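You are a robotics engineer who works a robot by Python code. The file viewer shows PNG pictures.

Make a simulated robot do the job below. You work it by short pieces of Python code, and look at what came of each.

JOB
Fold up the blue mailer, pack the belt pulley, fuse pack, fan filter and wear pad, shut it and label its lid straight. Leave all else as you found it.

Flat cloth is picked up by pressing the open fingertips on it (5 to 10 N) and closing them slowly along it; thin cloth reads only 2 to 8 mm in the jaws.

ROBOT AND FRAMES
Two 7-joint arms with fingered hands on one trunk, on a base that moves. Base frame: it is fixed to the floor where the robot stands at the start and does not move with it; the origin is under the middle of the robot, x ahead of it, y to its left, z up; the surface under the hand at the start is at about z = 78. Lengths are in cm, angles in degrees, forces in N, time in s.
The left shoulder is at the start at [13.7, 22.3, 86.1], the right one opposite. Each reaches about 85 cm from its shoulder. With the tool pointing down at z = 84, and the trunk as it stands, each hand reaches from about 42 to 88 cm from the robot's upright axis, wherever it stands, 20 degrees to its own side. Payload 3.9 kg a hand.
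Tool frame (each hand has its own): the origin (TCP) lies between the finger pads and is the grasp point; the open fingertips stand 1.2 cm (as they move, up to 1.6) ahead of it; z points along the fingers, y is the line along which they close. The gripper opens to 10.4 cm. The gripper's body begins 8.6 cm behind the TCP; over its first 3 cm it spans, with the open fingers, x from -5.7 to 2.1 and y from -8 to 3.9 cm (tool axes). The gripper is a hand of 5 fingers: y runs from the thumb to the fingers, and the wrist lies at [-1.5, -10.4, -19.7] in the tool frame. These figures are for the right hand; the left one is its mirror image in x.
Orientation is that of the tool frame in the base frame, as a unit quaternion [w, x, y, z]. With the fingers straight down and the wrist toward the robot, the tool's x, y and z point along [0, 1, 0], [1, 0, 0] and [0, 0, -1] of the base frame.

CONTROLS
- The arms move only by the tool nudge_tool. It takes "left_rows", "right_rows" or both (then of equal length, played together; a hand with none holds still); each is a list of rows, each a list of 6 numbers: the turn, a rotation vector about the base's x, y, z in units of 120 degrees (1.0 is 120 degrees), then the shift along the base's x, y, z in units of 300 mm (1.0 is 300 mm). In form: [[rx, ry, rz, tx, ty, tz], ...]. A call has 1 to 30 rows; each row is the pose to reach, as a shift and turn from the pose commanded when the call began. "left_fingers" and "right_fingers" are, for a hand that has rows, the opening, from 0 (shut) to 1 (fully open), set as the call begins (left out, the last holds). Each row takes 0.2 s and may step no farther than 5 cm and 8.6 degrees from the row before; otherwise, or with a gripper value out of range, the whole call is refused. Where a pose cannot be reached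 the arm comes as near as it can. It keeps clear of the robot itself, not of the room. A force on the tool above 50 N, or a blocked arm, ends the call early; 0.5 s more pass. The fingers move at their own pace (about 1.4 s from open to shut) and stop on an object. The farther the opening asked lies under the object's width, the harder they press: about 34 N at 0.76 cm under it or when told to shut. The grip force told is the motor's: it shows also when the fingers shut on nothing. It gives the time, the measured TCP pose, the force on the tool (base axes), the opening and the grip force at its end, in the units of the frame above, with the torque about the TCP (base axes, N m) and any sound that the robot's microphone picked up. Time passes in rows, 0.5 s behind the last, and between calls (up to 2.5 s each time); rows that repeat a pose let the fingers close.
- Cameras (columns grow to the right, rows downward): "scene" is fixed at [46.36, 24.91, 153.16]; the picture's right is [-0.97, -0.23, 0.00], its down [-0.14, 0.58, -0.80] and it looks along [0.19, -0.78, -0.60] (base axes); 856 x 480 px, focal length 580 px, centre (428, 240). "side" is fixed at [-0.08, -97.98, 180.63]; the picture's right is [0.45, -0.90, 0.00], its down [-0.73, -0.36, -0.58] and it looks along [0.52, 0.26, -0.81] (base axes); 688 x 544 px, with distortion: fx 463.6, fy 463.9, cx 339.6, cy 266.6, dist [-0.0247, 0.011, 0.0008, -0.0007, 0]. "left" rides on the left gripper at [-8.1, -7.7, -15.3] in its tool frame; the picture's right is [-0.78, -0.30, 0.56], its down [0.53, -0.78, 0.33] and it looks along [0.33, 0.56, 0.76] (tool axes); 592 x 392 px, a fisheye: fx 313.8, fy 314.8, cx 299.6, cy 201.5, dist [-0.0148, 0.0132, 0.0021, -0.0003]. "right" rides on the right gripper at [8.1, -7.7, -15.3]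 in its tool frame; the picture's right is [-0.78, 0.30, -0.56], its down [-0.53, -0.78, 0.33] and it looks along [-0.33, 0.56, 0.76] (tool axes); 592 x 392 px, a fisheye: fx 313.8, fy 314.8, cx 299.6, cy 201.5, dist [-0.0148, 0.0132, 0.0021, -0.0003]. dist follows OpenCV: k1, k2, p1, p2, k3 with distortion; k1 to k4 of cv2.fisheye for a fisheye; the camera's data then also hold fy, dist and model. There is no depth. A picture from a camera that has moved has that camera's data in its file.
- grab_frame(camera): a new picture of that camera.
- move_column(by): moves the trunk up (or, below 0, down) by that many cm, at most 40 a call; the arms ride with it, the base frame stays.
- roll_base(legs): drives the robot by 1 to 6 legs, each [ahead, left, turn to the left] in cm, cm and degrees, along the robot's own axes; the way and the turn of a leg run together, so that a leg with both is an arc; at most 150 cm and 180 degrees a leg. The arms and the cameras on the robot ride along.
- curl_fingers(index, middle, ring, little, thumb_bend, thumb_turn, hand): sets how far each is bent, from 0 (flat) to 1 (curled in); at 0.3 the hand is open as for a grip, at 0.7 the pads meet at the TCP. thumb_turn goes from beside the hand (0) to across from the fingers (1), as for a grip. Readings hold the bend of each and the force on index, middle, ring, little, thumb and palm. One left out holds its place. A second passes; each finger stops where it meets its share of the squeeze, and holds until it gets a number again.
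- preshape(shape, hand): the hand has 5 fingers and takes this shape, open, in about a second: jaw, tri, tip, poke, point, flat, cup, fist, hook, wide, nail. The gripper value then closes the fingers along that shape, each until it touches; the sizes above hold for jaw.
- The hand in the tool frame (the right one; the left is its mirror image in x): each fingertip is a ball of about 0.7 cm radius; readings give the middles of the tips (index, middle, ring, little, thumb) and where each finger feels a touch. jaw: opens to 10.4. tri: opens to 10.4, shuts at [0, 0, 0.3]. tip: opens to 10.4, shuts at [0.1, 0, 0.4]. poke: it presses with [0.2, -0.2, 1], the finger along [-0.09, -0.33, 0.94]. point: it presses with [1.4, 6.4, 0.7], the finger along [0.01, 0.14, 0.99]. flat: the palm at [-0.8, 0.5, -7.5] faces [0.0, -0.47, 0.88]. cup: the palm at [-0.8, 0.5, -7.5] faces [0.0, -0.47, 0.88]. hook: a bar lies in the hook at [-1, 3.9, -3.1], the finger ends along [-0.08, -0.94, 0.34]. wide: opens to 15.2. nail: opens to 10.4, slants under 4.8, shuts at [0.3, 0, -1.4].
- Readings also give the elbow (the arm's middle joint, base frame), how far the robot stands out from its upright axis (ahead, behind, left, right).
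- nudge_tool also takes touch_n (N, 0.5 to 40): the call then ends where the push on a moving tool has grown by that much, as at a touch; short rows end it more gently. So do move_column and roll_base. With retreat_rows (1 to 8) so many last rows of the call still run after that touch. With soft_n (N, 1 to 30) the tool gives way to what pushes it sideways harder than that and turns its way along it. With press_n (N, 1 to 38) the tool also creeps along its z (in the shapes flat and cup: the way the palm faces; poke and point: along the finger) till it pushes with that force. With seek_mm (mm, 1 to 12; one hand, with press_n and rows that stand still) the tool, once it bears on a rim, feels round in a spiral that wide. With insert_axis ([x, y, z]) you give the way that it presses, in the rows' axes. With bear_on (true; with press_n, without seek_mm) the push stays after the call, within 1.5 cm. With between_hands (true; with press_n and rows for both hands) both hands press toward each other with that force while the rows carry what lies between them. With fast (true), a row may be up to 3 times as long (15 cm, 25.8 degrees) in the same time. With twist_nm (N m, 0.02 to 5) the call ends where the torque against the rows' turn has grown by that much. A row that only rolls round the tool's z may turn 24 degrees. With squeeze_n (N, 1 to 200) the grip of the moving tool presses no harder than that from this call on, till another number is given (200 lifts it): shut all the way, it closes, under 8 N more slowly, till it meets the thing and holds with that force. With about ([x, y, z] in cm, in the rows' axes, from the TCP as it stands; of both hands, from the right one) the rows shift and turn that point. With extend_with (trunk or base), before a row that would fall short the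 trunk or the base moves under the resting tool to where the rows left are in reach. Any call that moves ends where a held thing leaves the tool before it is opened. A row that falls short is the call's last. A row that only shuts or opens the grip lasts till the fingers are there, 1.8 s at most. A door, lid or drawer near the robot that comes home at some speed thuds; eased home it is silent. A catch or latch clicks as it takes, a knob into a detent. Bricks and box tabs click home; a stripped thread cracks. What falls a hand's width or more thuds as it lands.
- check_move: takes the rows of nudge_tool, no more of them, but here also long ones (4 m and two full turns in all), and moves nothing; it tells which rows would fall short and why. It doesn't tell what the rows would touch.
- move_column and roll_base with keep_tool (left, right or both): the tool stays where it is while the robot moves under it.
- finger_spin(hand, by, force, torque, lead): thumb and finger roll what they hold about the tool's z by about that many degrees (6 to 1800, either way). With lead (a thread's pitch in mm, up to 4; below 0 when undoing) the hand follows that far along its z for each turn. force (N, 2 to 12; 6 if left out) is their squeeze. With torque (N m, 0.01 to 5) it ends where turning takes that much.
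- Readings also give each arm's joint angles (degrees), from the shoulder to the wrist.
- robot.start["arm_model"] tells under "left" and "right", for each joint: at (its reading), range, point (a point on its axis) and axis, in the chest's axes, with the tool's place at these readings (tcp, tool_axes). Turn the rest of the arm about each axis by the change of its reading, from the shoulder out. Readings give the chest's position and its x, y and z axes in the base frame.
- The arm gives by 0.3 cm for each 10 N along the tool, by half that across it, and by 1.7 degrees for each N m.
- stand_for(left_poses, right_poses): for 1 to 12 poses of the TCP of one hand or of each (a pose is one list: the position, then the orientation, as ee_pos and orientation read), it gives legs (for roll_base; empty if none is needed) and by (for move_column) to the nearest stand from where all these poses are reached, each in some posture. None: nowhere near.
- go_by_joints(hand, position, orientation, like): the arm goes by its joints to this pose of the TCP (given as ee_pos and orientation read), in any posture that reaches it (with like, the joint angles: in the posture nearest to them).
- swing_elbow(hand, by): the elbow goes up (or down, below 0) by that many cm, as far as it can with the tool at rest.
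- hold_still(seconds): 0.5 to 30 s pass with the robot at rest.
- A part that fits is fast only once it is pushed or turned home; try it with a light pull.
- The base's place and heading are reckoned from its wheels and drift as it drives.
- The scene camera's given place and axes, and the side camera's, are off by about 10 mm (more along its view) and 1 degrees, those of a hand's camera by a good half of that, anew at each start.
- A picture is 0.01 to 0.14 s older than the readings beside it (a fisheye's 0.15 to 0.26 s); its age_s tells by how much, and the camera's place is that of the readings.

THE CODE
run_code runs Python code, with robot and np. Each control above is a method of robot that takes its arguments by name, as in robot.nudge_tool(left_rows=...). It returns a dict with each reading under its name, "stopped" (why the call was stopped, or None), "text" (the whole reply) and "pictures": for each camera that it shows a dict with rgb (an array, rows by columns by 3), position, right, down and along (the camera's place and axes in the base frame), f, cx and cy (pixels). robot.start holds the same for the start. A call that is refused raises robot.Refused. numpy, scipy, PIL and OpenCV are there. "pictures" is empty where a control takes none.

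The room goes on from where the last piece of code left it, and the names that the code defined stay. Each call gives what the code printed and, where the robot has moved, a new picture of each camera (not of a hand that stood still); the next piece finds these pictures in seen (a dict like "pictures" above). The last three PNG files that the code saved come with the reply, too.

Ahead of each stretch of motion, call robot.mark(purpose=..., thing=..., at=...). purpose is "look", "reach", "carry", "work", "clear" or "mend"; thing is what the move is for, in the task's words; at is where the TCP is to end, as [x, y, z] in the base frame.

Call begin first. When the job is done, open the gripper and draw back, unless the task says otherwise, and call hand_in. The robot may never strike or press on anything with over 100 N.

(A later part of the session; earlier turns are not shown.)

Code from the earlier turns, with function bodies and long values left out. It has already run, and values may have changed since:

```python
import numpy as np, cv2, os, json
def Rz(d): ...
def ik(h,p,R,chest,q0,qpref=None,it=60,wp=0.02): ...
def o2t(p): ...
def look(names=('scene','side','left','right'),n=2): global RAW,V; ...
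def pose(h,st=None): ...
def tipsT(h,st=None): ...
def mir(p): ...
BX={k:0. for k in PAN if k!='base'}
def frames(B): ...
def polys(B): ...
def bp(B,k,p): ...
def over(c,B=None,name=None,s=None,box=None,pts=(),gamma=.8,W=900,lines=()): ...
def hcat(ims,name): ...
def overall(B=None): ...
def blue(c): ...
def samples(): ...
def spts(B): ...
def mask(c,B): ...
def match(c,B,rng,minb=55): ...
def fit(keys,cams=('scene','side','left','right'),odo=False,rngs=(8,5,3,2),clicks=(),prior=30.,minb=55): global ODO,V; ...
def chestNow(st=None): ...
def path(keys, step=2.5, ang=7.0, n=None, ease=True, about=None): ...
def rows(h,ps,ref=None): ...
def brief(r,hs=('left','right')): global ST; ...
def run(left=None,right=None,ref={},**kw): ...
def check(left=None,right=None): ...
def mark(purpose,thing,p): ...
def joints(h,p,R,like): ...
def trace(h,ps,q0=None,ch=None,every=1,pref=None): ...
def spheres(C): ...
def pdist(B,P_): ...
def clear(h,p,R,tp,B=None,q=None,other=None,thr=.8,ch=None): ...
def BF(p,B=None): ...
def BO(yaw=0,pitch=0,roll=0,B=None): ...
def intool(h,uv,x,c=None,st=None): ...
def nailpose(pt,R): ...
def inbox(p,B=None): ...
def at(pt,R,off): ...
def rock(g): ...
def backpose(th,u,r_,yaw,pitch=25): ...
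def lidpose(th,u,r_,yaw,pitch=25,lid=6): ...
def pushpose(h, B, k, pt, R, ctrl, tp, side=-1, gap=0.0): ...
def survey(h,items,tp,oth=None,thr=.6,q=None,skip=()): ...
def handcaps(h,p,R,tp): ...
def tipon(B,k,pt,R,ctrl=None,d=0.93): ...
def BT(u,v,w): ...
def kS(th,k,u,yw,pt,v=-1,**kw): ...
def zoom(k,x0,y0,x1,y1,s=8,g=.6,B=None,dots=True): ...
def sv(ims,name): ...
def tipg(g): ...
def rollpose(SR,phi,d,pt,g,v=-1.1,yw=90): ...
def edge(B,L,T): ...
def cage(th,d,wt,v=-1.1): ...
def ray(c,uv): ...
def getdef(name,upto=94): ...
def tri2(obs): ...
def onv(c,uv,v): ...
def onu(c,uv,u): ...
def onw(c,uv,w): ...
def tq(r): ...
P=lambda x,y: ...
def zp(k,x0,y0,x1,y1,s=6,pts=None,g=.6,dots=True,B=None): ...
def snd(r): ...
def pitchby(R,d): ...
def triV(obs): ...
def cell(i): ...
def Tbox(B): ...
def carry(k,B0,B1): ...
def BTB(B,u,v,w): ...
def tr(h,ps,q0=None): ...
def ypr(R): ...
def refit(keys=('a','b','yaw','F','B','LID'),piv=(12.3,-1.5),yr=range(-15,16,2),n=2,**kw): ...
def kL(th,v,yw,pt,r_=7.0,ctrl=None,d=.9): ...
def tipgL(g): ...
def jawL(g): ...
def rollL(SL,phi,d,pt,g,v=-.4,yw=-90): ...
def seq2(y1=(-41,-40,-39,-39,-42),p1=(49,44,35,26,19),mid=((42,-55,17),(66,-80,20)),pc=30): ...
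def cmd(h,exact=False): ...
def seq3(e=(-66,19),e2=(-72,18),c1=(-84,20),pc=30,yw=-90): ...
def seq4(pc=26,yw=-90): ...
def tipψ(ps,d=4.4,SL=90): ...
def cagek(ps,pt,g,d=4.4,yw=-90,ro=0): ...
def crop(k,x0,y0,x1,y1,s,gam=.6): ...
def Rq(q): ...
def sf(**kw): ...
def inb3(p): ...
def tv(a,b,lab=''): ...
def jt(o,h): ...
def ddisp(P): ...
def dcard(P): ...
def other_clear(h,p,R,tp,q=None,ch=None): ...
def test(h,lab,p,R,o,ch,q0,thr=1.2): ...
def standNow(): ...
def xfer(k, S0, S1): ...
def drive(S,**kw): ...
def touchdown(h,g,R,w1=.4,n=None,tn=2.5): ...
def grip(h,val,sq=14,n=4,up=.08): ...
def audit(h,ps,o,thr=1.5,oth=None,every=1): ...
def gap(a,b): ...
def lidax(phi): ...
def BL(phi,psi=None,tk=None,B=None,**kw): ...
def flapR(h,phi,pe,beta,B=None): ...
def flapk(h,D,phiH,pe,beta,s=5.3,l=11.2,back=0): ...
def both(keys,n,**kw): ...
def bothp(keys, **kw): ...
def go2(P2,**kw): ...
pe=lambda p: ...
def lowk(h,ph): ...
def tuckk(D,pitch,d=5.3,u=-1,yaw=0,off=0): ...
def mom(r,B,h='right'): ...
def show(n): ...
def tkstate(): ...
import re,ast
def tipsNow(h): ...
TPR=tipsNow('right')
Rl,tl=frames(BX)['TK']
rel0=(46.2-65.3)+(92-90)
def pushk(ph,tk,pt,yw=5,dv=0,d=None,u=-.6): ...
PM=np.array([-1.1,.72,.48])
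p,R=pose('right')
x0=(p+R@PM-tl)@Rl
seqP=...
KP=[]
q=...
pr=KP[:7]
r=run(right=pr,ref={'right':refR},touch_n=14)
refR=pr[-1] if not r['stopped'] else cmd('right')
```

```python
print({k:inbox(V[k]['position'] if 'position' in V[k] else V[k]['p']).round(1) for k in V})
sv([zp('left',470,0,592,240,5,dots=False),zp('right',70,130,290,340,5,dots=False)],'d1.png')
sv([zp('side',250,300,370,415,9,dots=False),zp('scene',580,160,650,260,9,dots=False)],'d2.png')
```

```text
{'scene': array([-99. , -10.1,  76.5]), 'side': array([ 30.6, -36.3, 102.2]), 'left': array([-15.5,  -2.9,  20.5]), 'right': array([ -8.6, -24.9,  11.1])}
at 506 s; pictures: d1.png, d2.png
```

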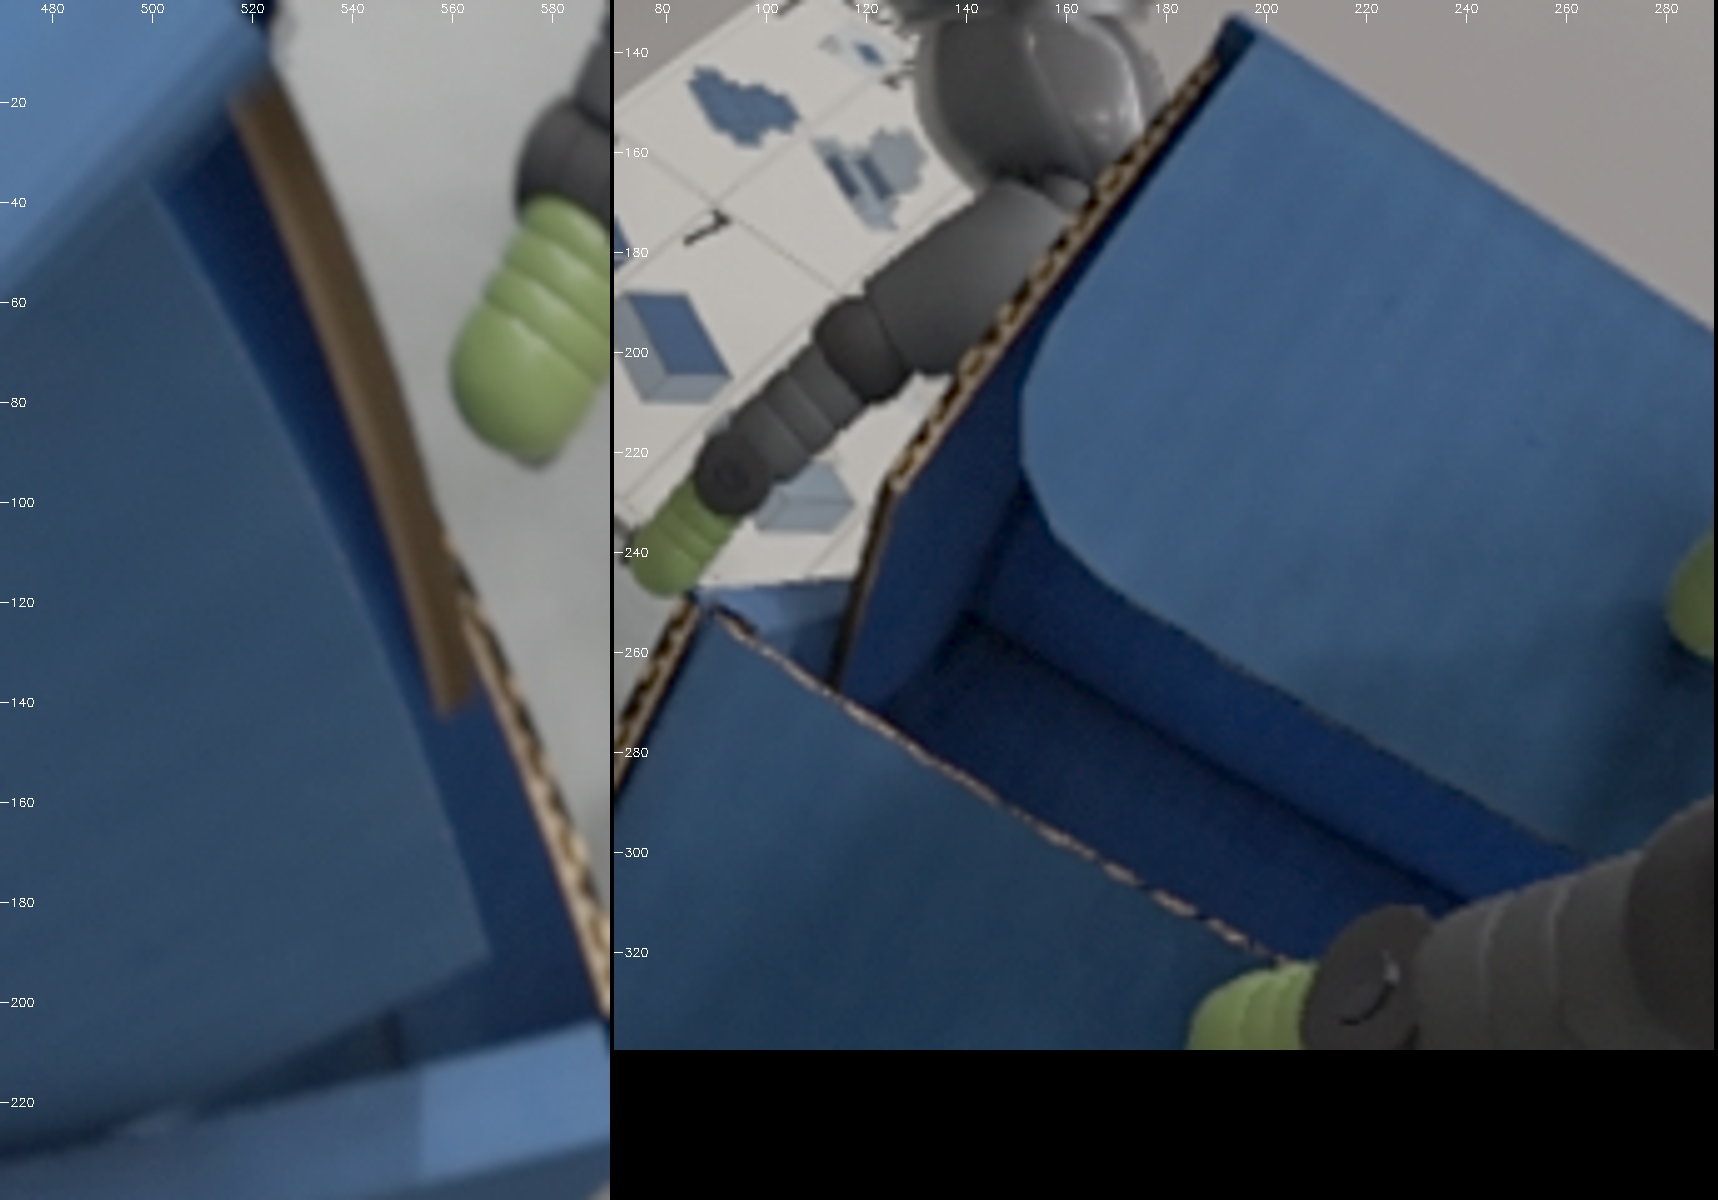

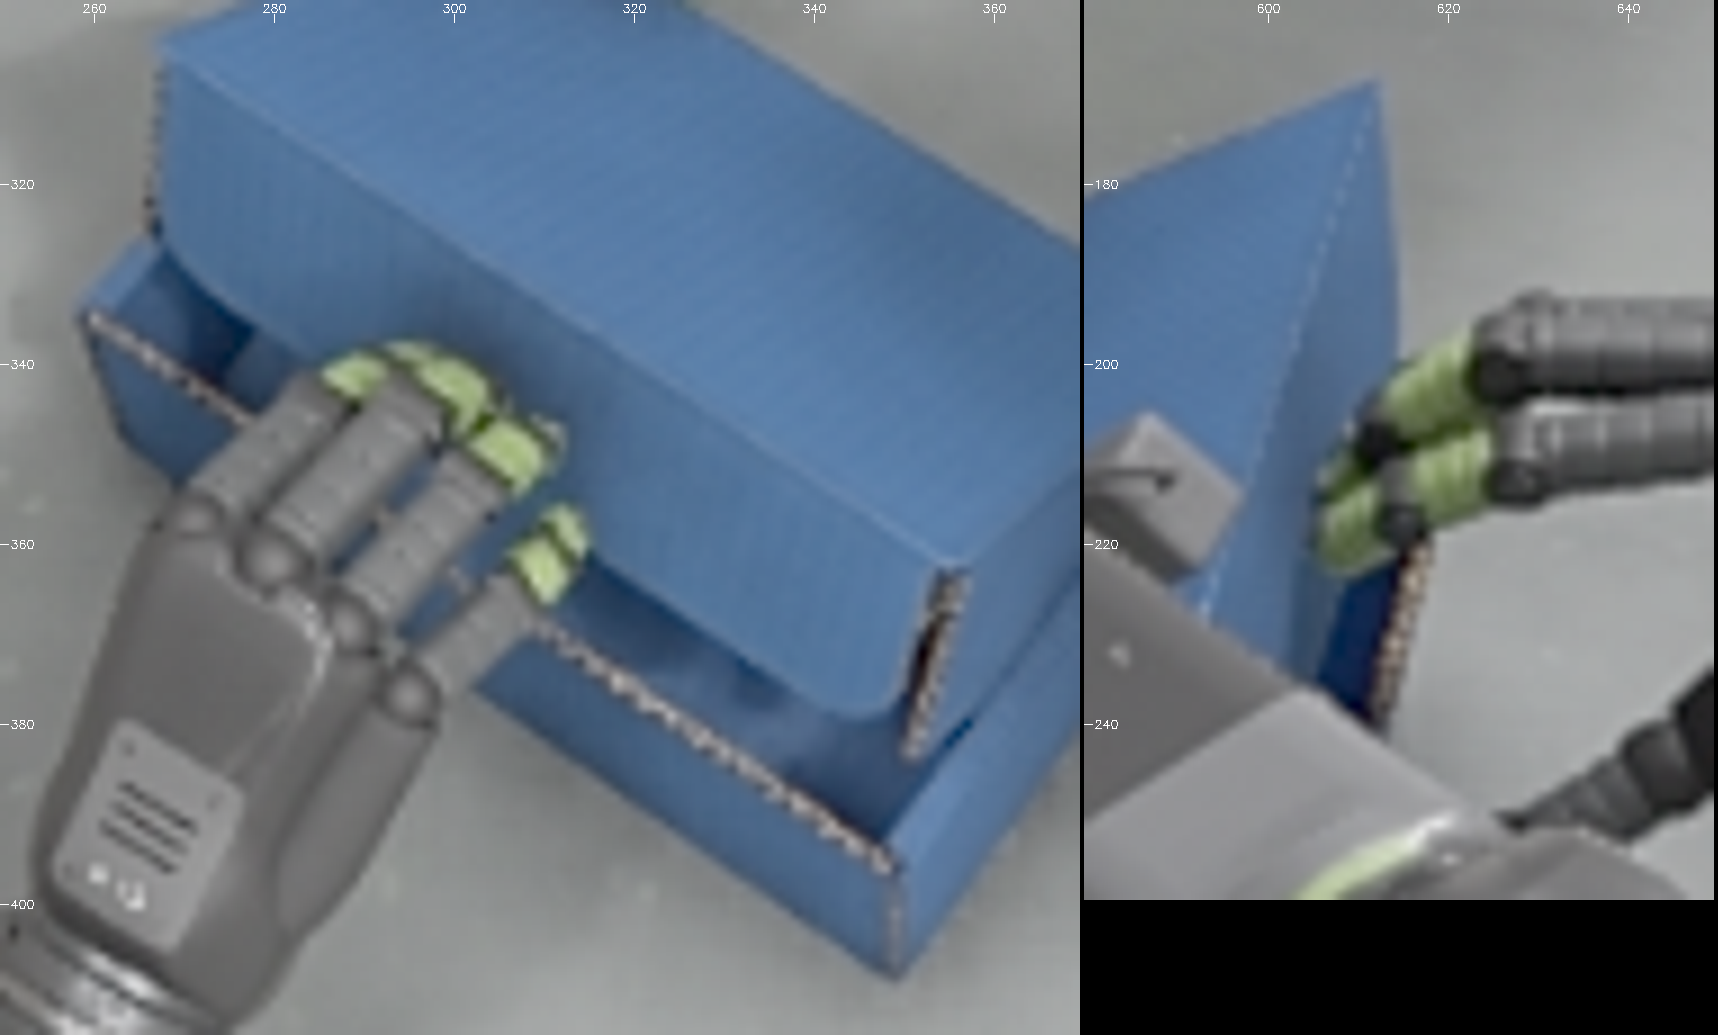

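```python
ph0=180-BX['B']-BX['LID'];tk0=BX['TK'];P0=bp(BX,'TK',(-.4,31.4+3.6))
def dP(ph,tk): return bp(BL(ph,88,tk),'TK',(-.4,31.4+3.6))-P0
seqP=[(36.3,106.7),(34,106.5),(31.3,106.5),(28.6,106.3),(26.5,106),(25.5,105.7)]
pr=[(refR[0]+dP(*s),refR[1]) for s in seqP]
for s,k in zip(seqP,pr): print(s,inbox(k[0]).round(2),inbox(bp(BL(s[0],88,s[1]),'TK',(0,38.8))).round(2))
t=robot.check_move(right_rows=rows('right',pr,refR))['text'];print(t[:100])
if t.startswith('every'):
    r=run(right=pr,ref={'right':refR},touch_n=8);snd(r);print(r['right_fingertips'],r.get('left_touch'),r['left_finger forces']);refR=pr[-1] if not r['stopped'] else cmd('right')
    BX.update(BL(27,88,105));look(n=3);fit(['a','b','yaw','B','LID','TK'],rngs=(14,8,5,3,2));overall();tkstate()
```

```text
(36.3, 106.7) [-1.77 -7.2  13.02] [ 0.   -6.92  9.91]
(34, 106.5) [-1.77 -7.44 12.47] [-0.   -7.03  9.31]
(31.3, 106.5) [-1.77 -7.67 11.8 ] [ 0.   -7.09  8.6 ]
(28.6, 106.3) [-1.77 -7.89 11.13] [ 0.   -7.14  7.89]
(26.5, 106) [-1.77 -8.04 10.6 ] [-0.   -7.18  7.33]
(25.5, 105.7) [-1.77 -8.12 10.35] [-0.   -7.21  7.07]
every row is in reach
right fingertips at the last pose, as now bent (base frame): [[32.6, -70.1, 89
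t 510.5 stopped: None | ["right joints allow a turn about the tool's z of: [30.0, -30.0]"]
right p [-10.54  12.76  10.42] y [-0.1   0.3   0.95] z [-0.29  0.9  -0.31] F [ 0.25 -1.09  1.8 ] open 6.63 ff [0.1, 2.3, 0.0, 0.0, 0.0, 0.0] q [ -1.  10. -46. 109.  75.  39. -81.] elb [ 23. -25.   4.]
[]
[[0.64, 0.72, 0.35], [-1.13, 0.75, 0.4], [-2.79, 0.87, 0.24], [-4.42, 0.3, -1.16], [3.91, -6.64, -0.6]] [[-1.32, 4.63, -2.11], None, None, None, None] [2.4, 0.0, 0.1, 0.0, 0.1, 0.0]
{'a': (-10.74, 0.0), 'b': (20.92, 0.0), 'yaw': (14.69, 0.1), 'B': (88.78, 0.4), 'LID': (53.61, 0.5), 'TK': (106.6, 2.1)} ODO [-0.44  0.12 -0.32] {'scene': 89, 'side': 269, 'left': 58, 'right': 70} med 0.42
phi 37.6 tk 106.6 ([6.8, 18.4], array([ 0. ,  1.1, -1.8]), -7.5) tip [ 0.   -6.85 10.26] tcp [-1.87 -7.94 10.42]
[[-2.54, 6.92, -0.8], [-0.78, 6.85, -0.66], [0.88, 6.71, -0.73], [2.6, 7.31, -2.02], [-5.63, 14.38, -1.56]]
[None, [-0.4, 7.04, 0.09], None, None, None]
at 516 s; pictures: scene, right, side, a.png, b.png
```

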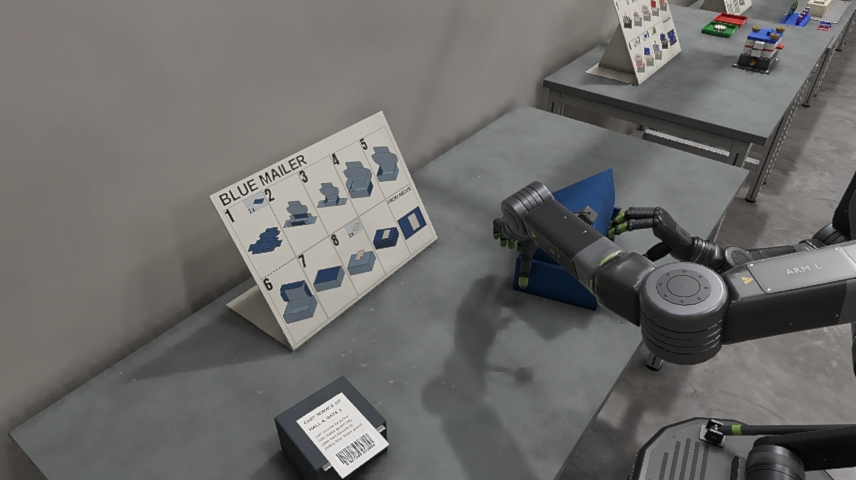

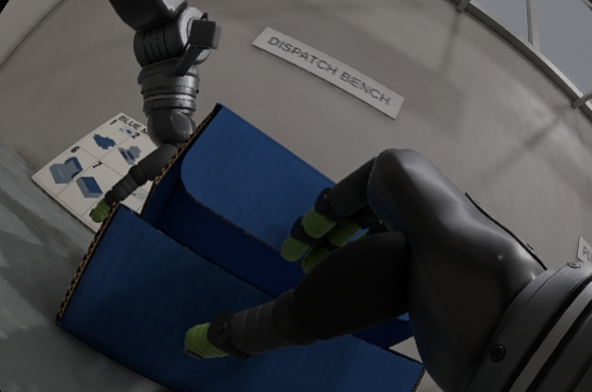

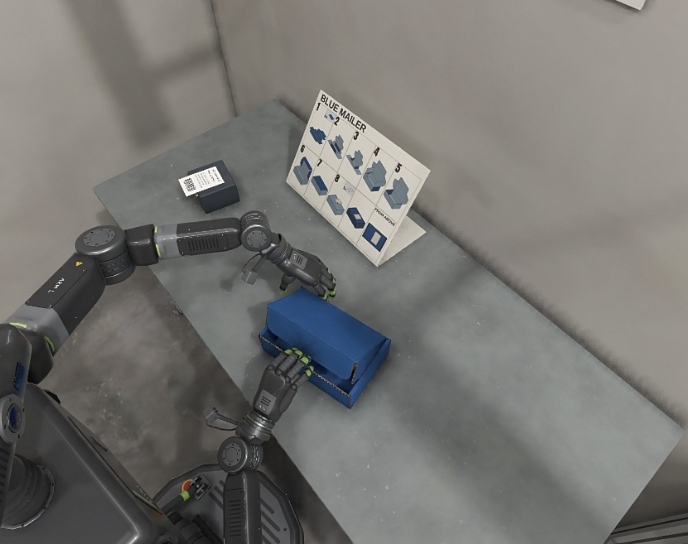

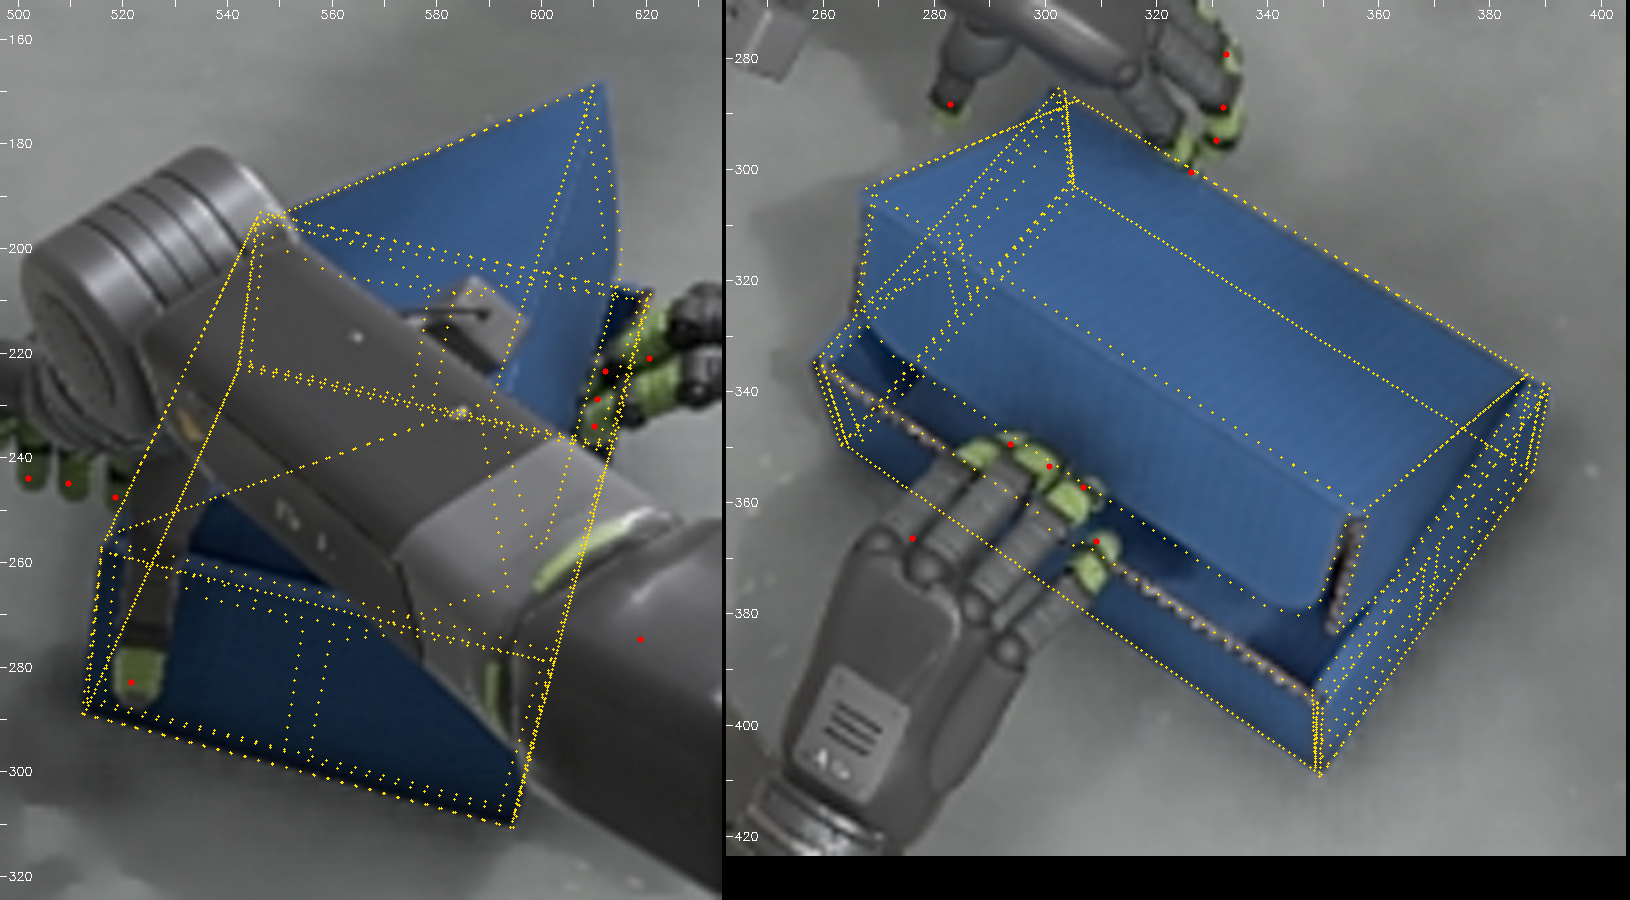

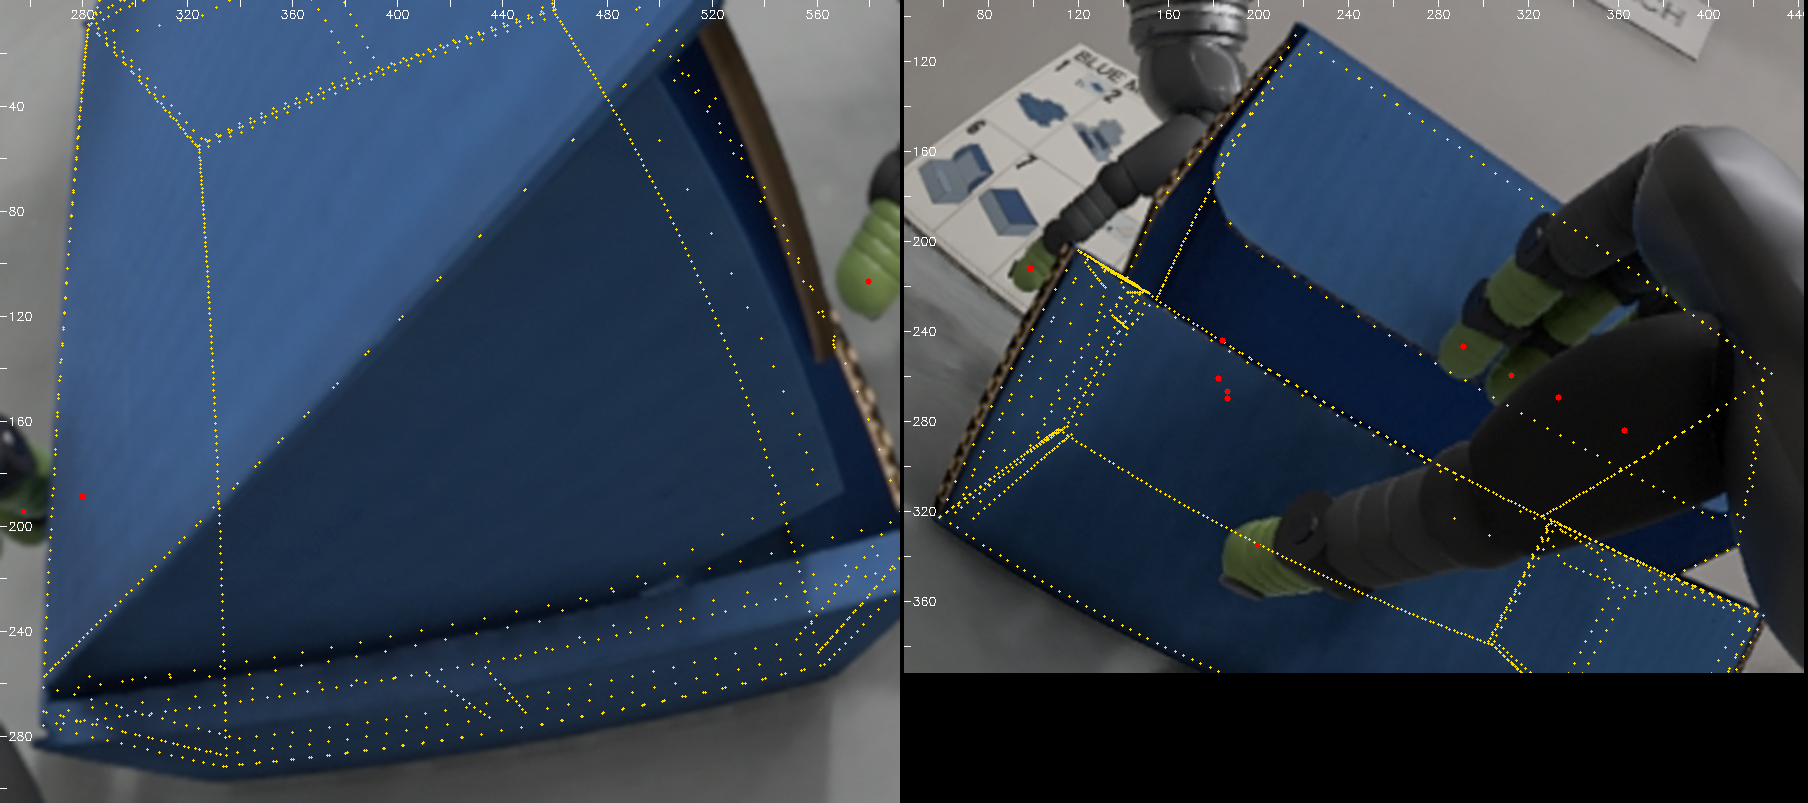

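```python
cl=cmd('left');JLn=np.array(ST['left_fingertips']);c0=inbox(cl[0]+cl[1]@JLn[0]);print('index',c0.round(2),inbox(tipsT('left')).round(2)[0],ypr(cl[1]))
H=inbox(bp(BX,'LID',(0,15.8)));print('hinge',H.round(2));ph0=180-BX['B']-BX['LID']
def onlid(u,l,ph,off=.62):
    f=np.radians(ph);return np.array([u,H[1]-l*np.cos(f)+off*np.sin(f),H[2]+l*np.sin(f)+off*np.cos(f)])
pts_=[np.array([c0[0],c0[1]-.1,c0[2]+.7]),np.array([c0[0]+.05,H[1]+.62,H[2]-.5]),np.array([c0[0]+.1,H[1]+.58,H[2]+.22]),onlid(c0[0]+.2,.3,ph0),onlid(c0[0]+.5,1.4,ph0),onlid(c0[0]+.9,2.8,ph0),onlid(c0[0]+1.3,4.2,ph0),onlid(c0[0]+1.5,5.0,ph0)]
pl=[at(BT(*p),cl[1],JLn[0]) for p in pts_]
othR=handcaps('right',*pose('right'),TPR);e,Q=tr('left',pl)
for p,k,q in zip(pts_,pl,Q): print(p.round(2),q.round(),clear('left',*k,JLn,BX,q,othR,1.5))
for ph in(30,21,10,0):
    k=at(BT(*onlid(c0[0]+1.5,5,ph)),cl[1],JLn[0]);print(ph,clear('left',*k,JLn,BL(ph,88,100),Q[-1],othR,1.5))
print(robot.check_move(left_rows=rows('left',pl,cl))['text'][:100])
```

```text
index [-6.16  9.1   5.35] [-6.16  9.1   5.35] [-54.4   0.4  -0.2]
hinge [-0.    8.17  7.65]
[-6.16  9.    6.05] [ 77.  32. -79.  70.  95. -54. -33.] {'f0/B': -0.1, 'f0/LID': -0.1}
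[-6.11  8.79  7.15] [ 77.  32. -78.  72.  95. -55. -32.] {'f0/B': -0.2, 'f0/LID': -0.2}
[-6.06  8.75  7.87] [ 78.  33. -78.  72.  95. -56. -31.] {'f0/B': -0.1, 'f0/LID': -0.1}
[-5.96  8.31  8.32] [ 78.  33. -77.  74.  94. -57. -30.] {'f0/B': -0.1, 'f1/B': 1.4, 'f0/LID': -0.1, 'f1/LID': 1.4}
[-5.66  7.43  8.99] [ 78.  34. -77.  77.  93. -57. -27.] {'f0/B': 0.8, 'f1/B': 1.2, 'f0/LID': -0.1, 'f1/LID': 1.2}
[-5.26  6.33  9.85] [ 78.  35. -77.  80.  91. -57. -24.] {'f0/LID': -0.1, 'f1/LID': 1.2}
[-4.86  5.22 10.7 ] [ 79.  36. -77.  84.  90. -58. -21.] {'f0/LID': -0.1, 'f1/LID': 1.2}
[-4.66  4.58 11.19] [ 79.  36. -76.  86.  90. -58. -19.] {'f0/LID': -0.1, 'f1/LID': 1.2}
30 {'f0/LID': -0.1, 'f1/LID': 1.0}
21 {'f0/LID': -0.1, 'f2/LID': 1.5, 'f1/LID': 0.7}
10 {'f0/LID': -0.1, 'f2/LID': 0.9, 'f1/LID': 0.4}
0 {'f2/B': 1.2, 'f0/LID': -0.1, 'f2/LID': 0.3, 'f1/LID': 0.0}
every row is in reach
left fingertips at the last pose, as now bent (base frame): [[44.7, -69.5, 89.
at 518 s; pictures: scene, side
```

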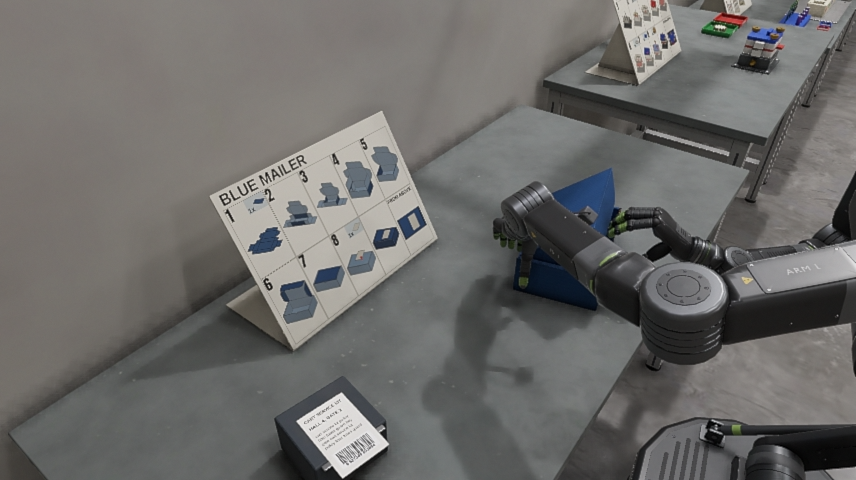

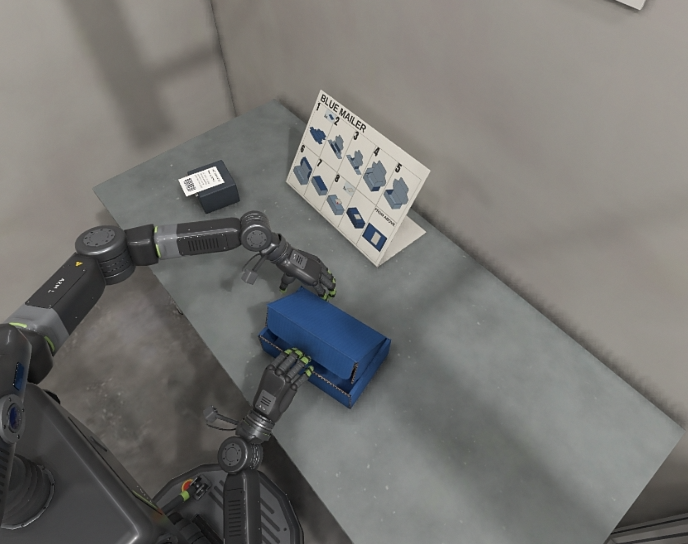

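```python
o_=.72;u0=c0[0]
pts_=[np.array([u0,c0[1]-.08,c0[2]+.7]),np.array([u0+.05,H[1]+.68,H[2]-.5]),np.array([u0+.1,H[1]+.62,H[2]+.25]),onlid(u0+.2,.3,ph0,o_),onlid(u0+.6,1.4,ph0,o_),onlid(u0+1.1,2.8,ph0,o_),onlid(u0+1.6,4.2,ph0,o_),onlid(u0+2,5.3,ph0,o_)]
pl=[at(BT(*p),cl[1],JLn[0]) for p in pts_]
mark('mend',"lid of the blue mailer",pl[-1][0])
r=run(left=pl,ref={'left':cl},touch_n=7);snd(r);print(r['left_fingertips'],r.get('left_touch'),r['right_finger forces'],r['right_wrist_force']);refL=pl[-1] if not r['stopped'] else cmd('left')
look(n=3);fit(['a','b','yaw','B','LID','TK'],rngs=(14,8,5,3,2));overall();tkstate()
```

```text
t 523.0 stopped: None | ["left joints allow a turn about the tool's z of: [100.0, -210.0]"]
left p [-20.64  21.5   11.78] y [0.81 0.59 0.01] z [ 0.01  0.01 -1.  ] F [-1.61  3.99  1.6 ] open 9.43 ff [3.1, 0.1, 0.0, 0.0, 0.0, 0.1] q [ 81.  37. -80.  87.  91. -56. -18.] elb [-48.  -8.  31.]
[]
[[-0.6, 5.12, 0.45], [1.16, 5.95, 0.29], [2.73, 5.85, 0.02], [4.33, 5.64, -1.86], [-0.02, -5.98, 0.02]] [[-0.93, 5.35, 0.89], None, None, None, None] [1.5, 0.7, 0.0, 0.0, 0.0, 0.1] [-1.4, 0.0, 1.2]
{'a': (-10.73, 0.0), 'b': (20.91, 0.0), 'yaw': (15.62, 0.2), 'B': (90.0, 0.4), 'LID': (50.49, 0.5), 'TK': (108.4, 1.4)} ODO [-0.44  0.12 -0.32] {'scene': 100, 'side': 242, 'left': 106, 'right': 86} med 0.52
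phi 39.5 tk 108.4 ([12.9, 13.5], array([-0.2,  1.4, -1.2]), -1.7) tip [ 0.   -6.7  10.67] tcp [-1.98 -7.89 10.41]
[[-2.64, 7.35, -0.73], [-0.89, 7.32, -0.62], [0.79, 7.16, -0.71], [2.48, 7.78, -2.01], [-5.8, 14.78, -1.44]]
[[-2.24, 7.14, 0.13], [-0.51, 7.37, 0.09], None, None, None]
at 528 s; pictures: scene, left, side, a.png, b.png
```

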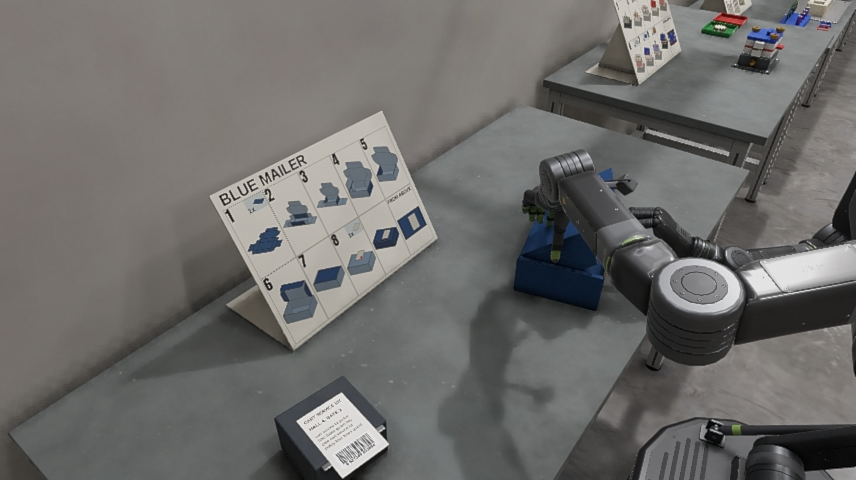

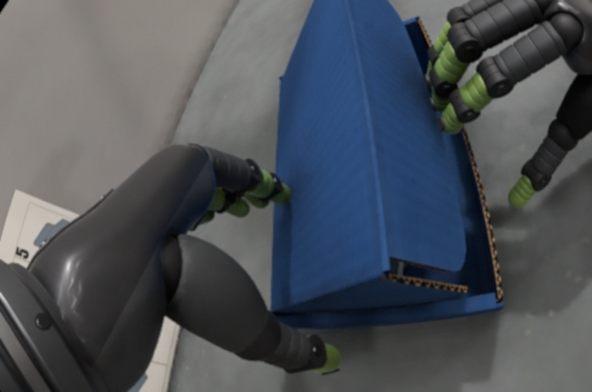

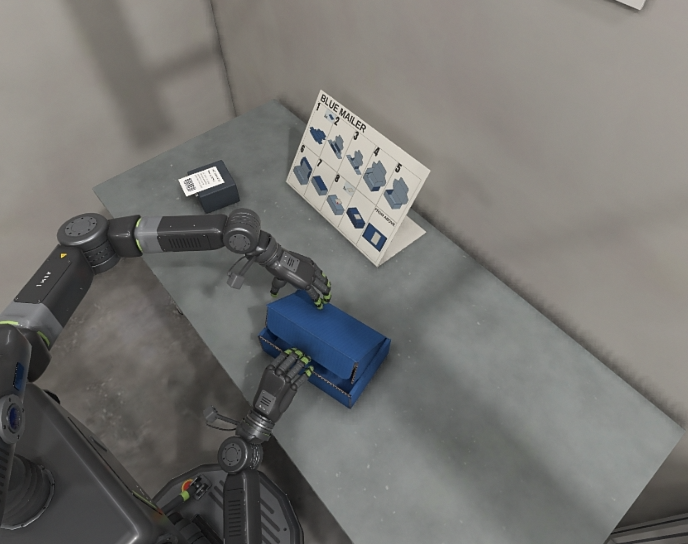

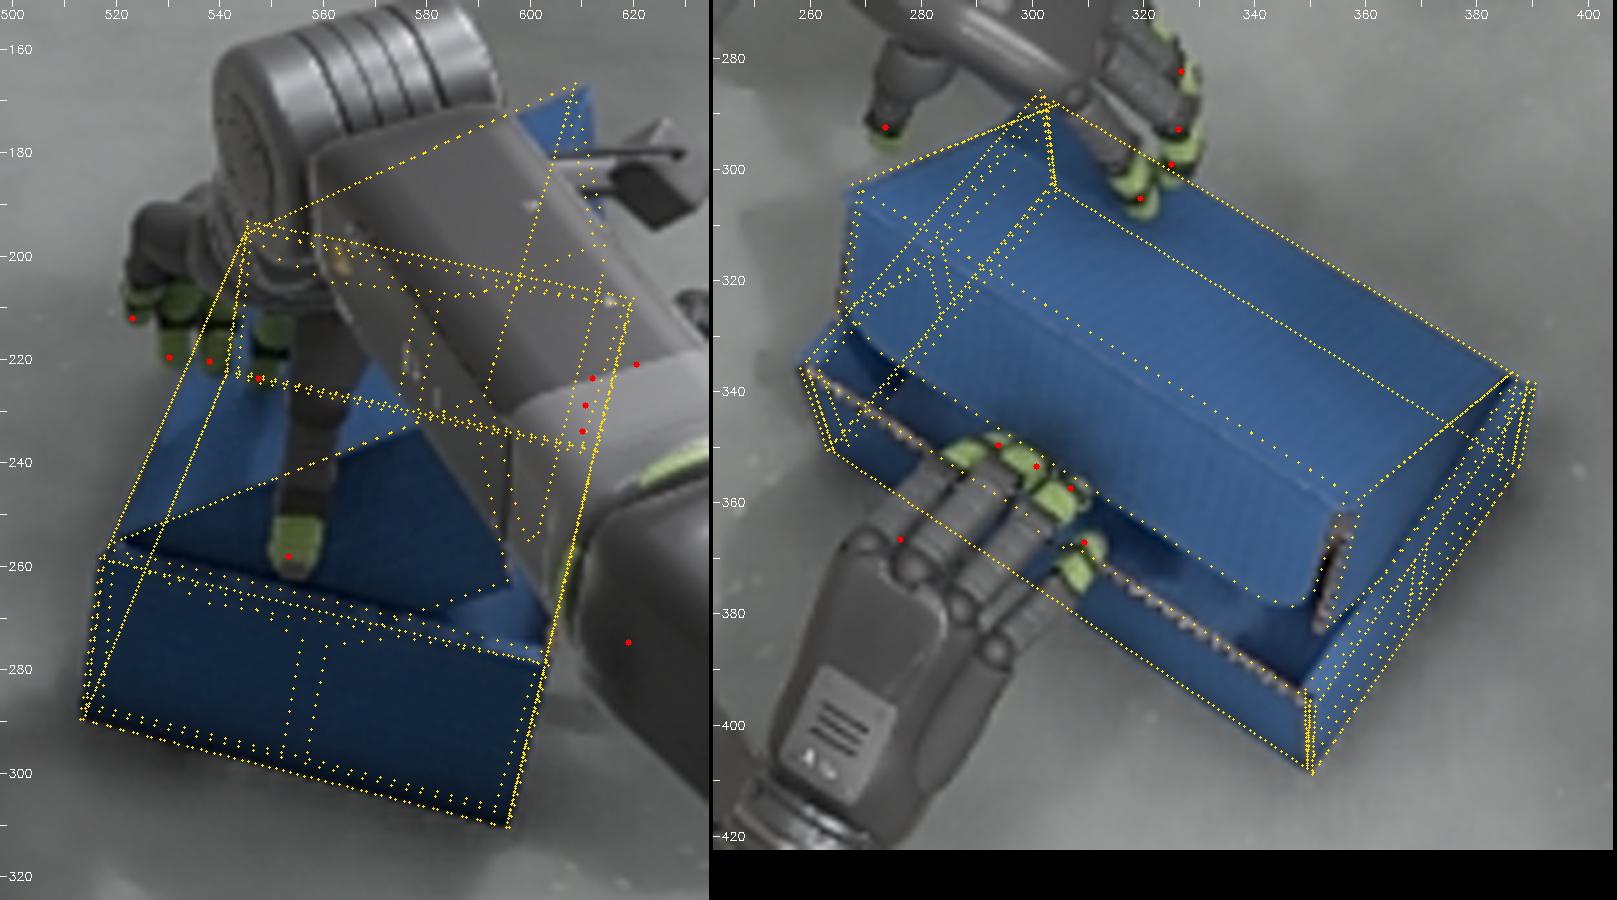

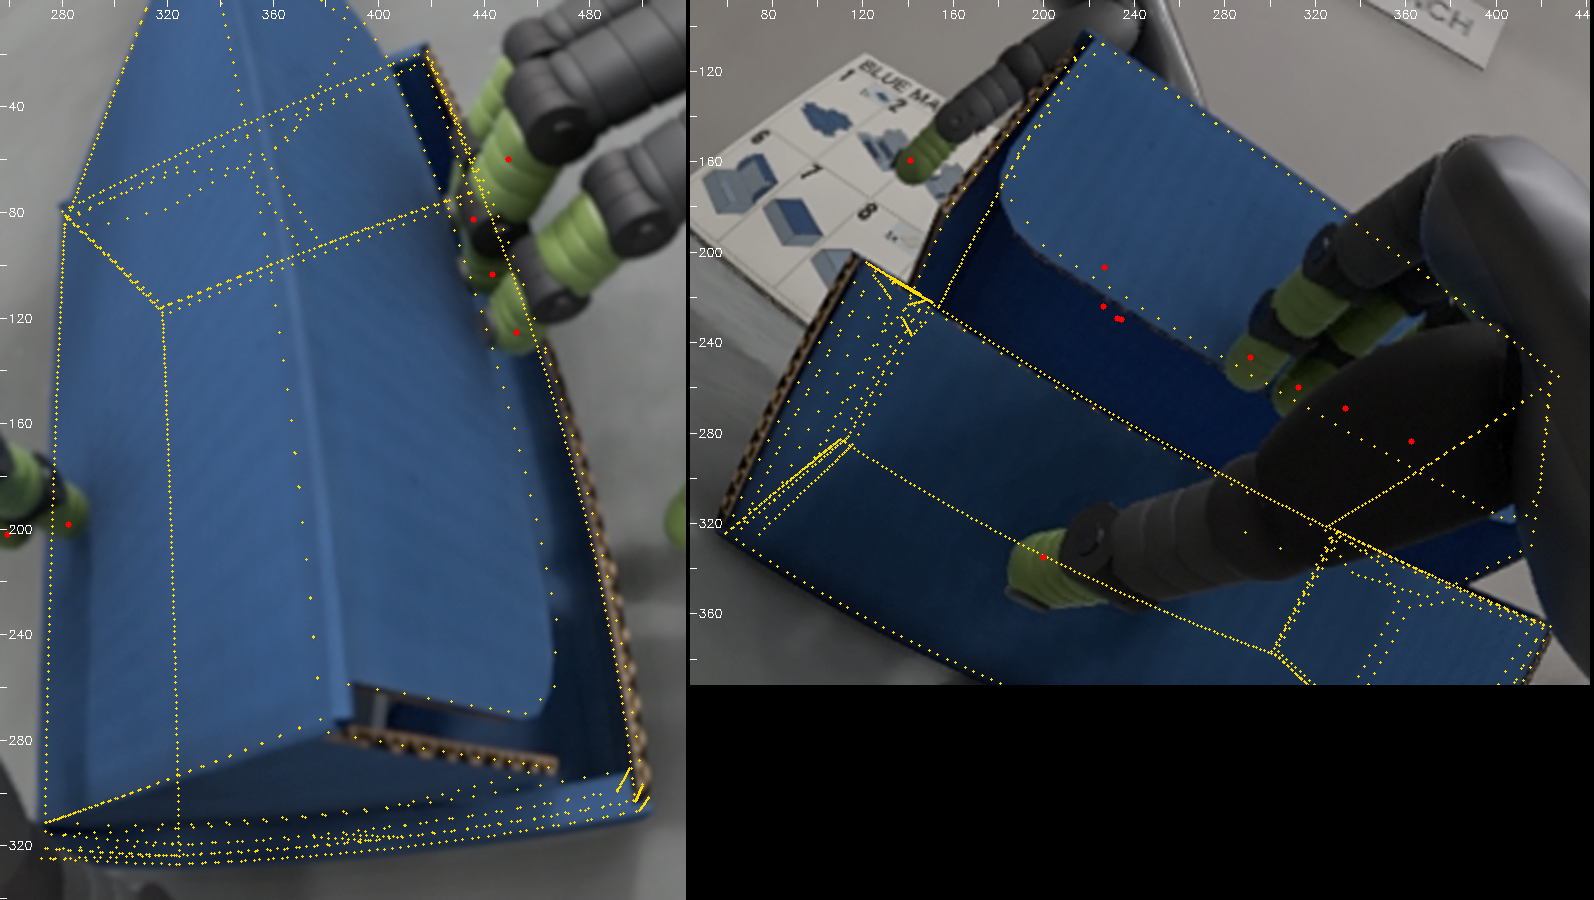

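```python
Rb_=Rz(BX['yaw']);ph1=38.
def dL(ph,ex,l=5.3):
    f=np.radians(ph);d=onlid(0,l-.4*np.radians(ph1-ph),ph,.72-ex)-onlid(0,l,ph1,.72);return Rb_@d
refL0=refL
pl=[(refL0[0]+dL(ph,ex),refL0[1]) for ph,ex in[(36.5,.08),(33.5,.16),(30,.22),(26.5,.26),(23,.28),(22,.28)]]
print([inbox(k[0]).round(2) for k in [refL0]+pl])
mark('work',"lid of the blue mailer",pl[-1][0])
r=run(left=pl,ref={'left':refL0},touch_n=14);snd(r);print(r['left_fingertips'],r.get('left_touch'),r['right_finger forces'],r['right_wrist_force']);refL=pl[-1] if not r['stopped'] else cmd('left')
BX.update(BL(24,88,106));look(n=3);fit(['a','b','yaw','B','LID','TK'],rngs=(14,8,5,3,2));overall();tkstate()
```

```text
[array([-9.27,  3.24, 11.87]), array([-9.27,  3.1 , 11.7 ]), array([-9.27,  2.89, 11.41]), array([-9.27,  2.68, 11.09]), array([-9.27,  2.51, 10.78]), array([-9.27,  2.37, 10.47]), array([-9.27,  2.33, 10.39])]
t 530.6 stopped: None | ["left joints allow a turn about the tool's z of: [110.0, -190.0]"]
left p [-20.45  20.69  10.99] y [0.81 0.59 0.03] z [ 0.03  0.02 -1.  ] F [-4.34  4.01 10.1 ] open 9.46 ff [10.7, 0.1, 0.0, 0.0, 0.2, 0.0] q [ 81.  38. -81.  90.  90. -53. -16.] elb [-48.  -9.  31.]
[]
[[-0.51, 5.05, 0.51], [1.16, 5.95, 0.29], [2.73, 5.85, 0.02], [4.33, 5.64, -1.86], [-0.02, -5.98, 0.02]] [[-0.87, 5.57, 0.93], None, None, None, None] [2.0, 1.0, 0.2, 0.1, 0.1, 0.1] [-3.8, -0.7, -0.5]
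{'a': (-10.77, 0.0), 'b': (20.87, 0.0), 'yaw': (15.3, 0.2), 'B': (89.89, 0.3), 'LID': (61.98, 0.5), 'TK': (105.79, 1.3)} ODO [-0.44  0.12 -0.32] {'scene': 105, 'side': 244, 'left': 108, 'right': 41} med 0.52
phi 28.1 tk 105.8 ([19.4, -14.5], array([-1.2,  3.7,  0.5]), 3.0) tip [-0.   -7.32  7.78] tcp [-1.9  -8.04 10.22]
[[-2.53, 4.57, -0.93], [-0.8, 4.78, -0.68], [0.86, 4.31, -0.77], [2.56, 4.72, -2.14], [-5.71, 11.73, -2.69]]
[[-2.17, 4.58, -0.11], [-0.39, 4.95, -0.01], None, None, None]
at 536 s; pictures: scene, left, side, a.png, b.png
```

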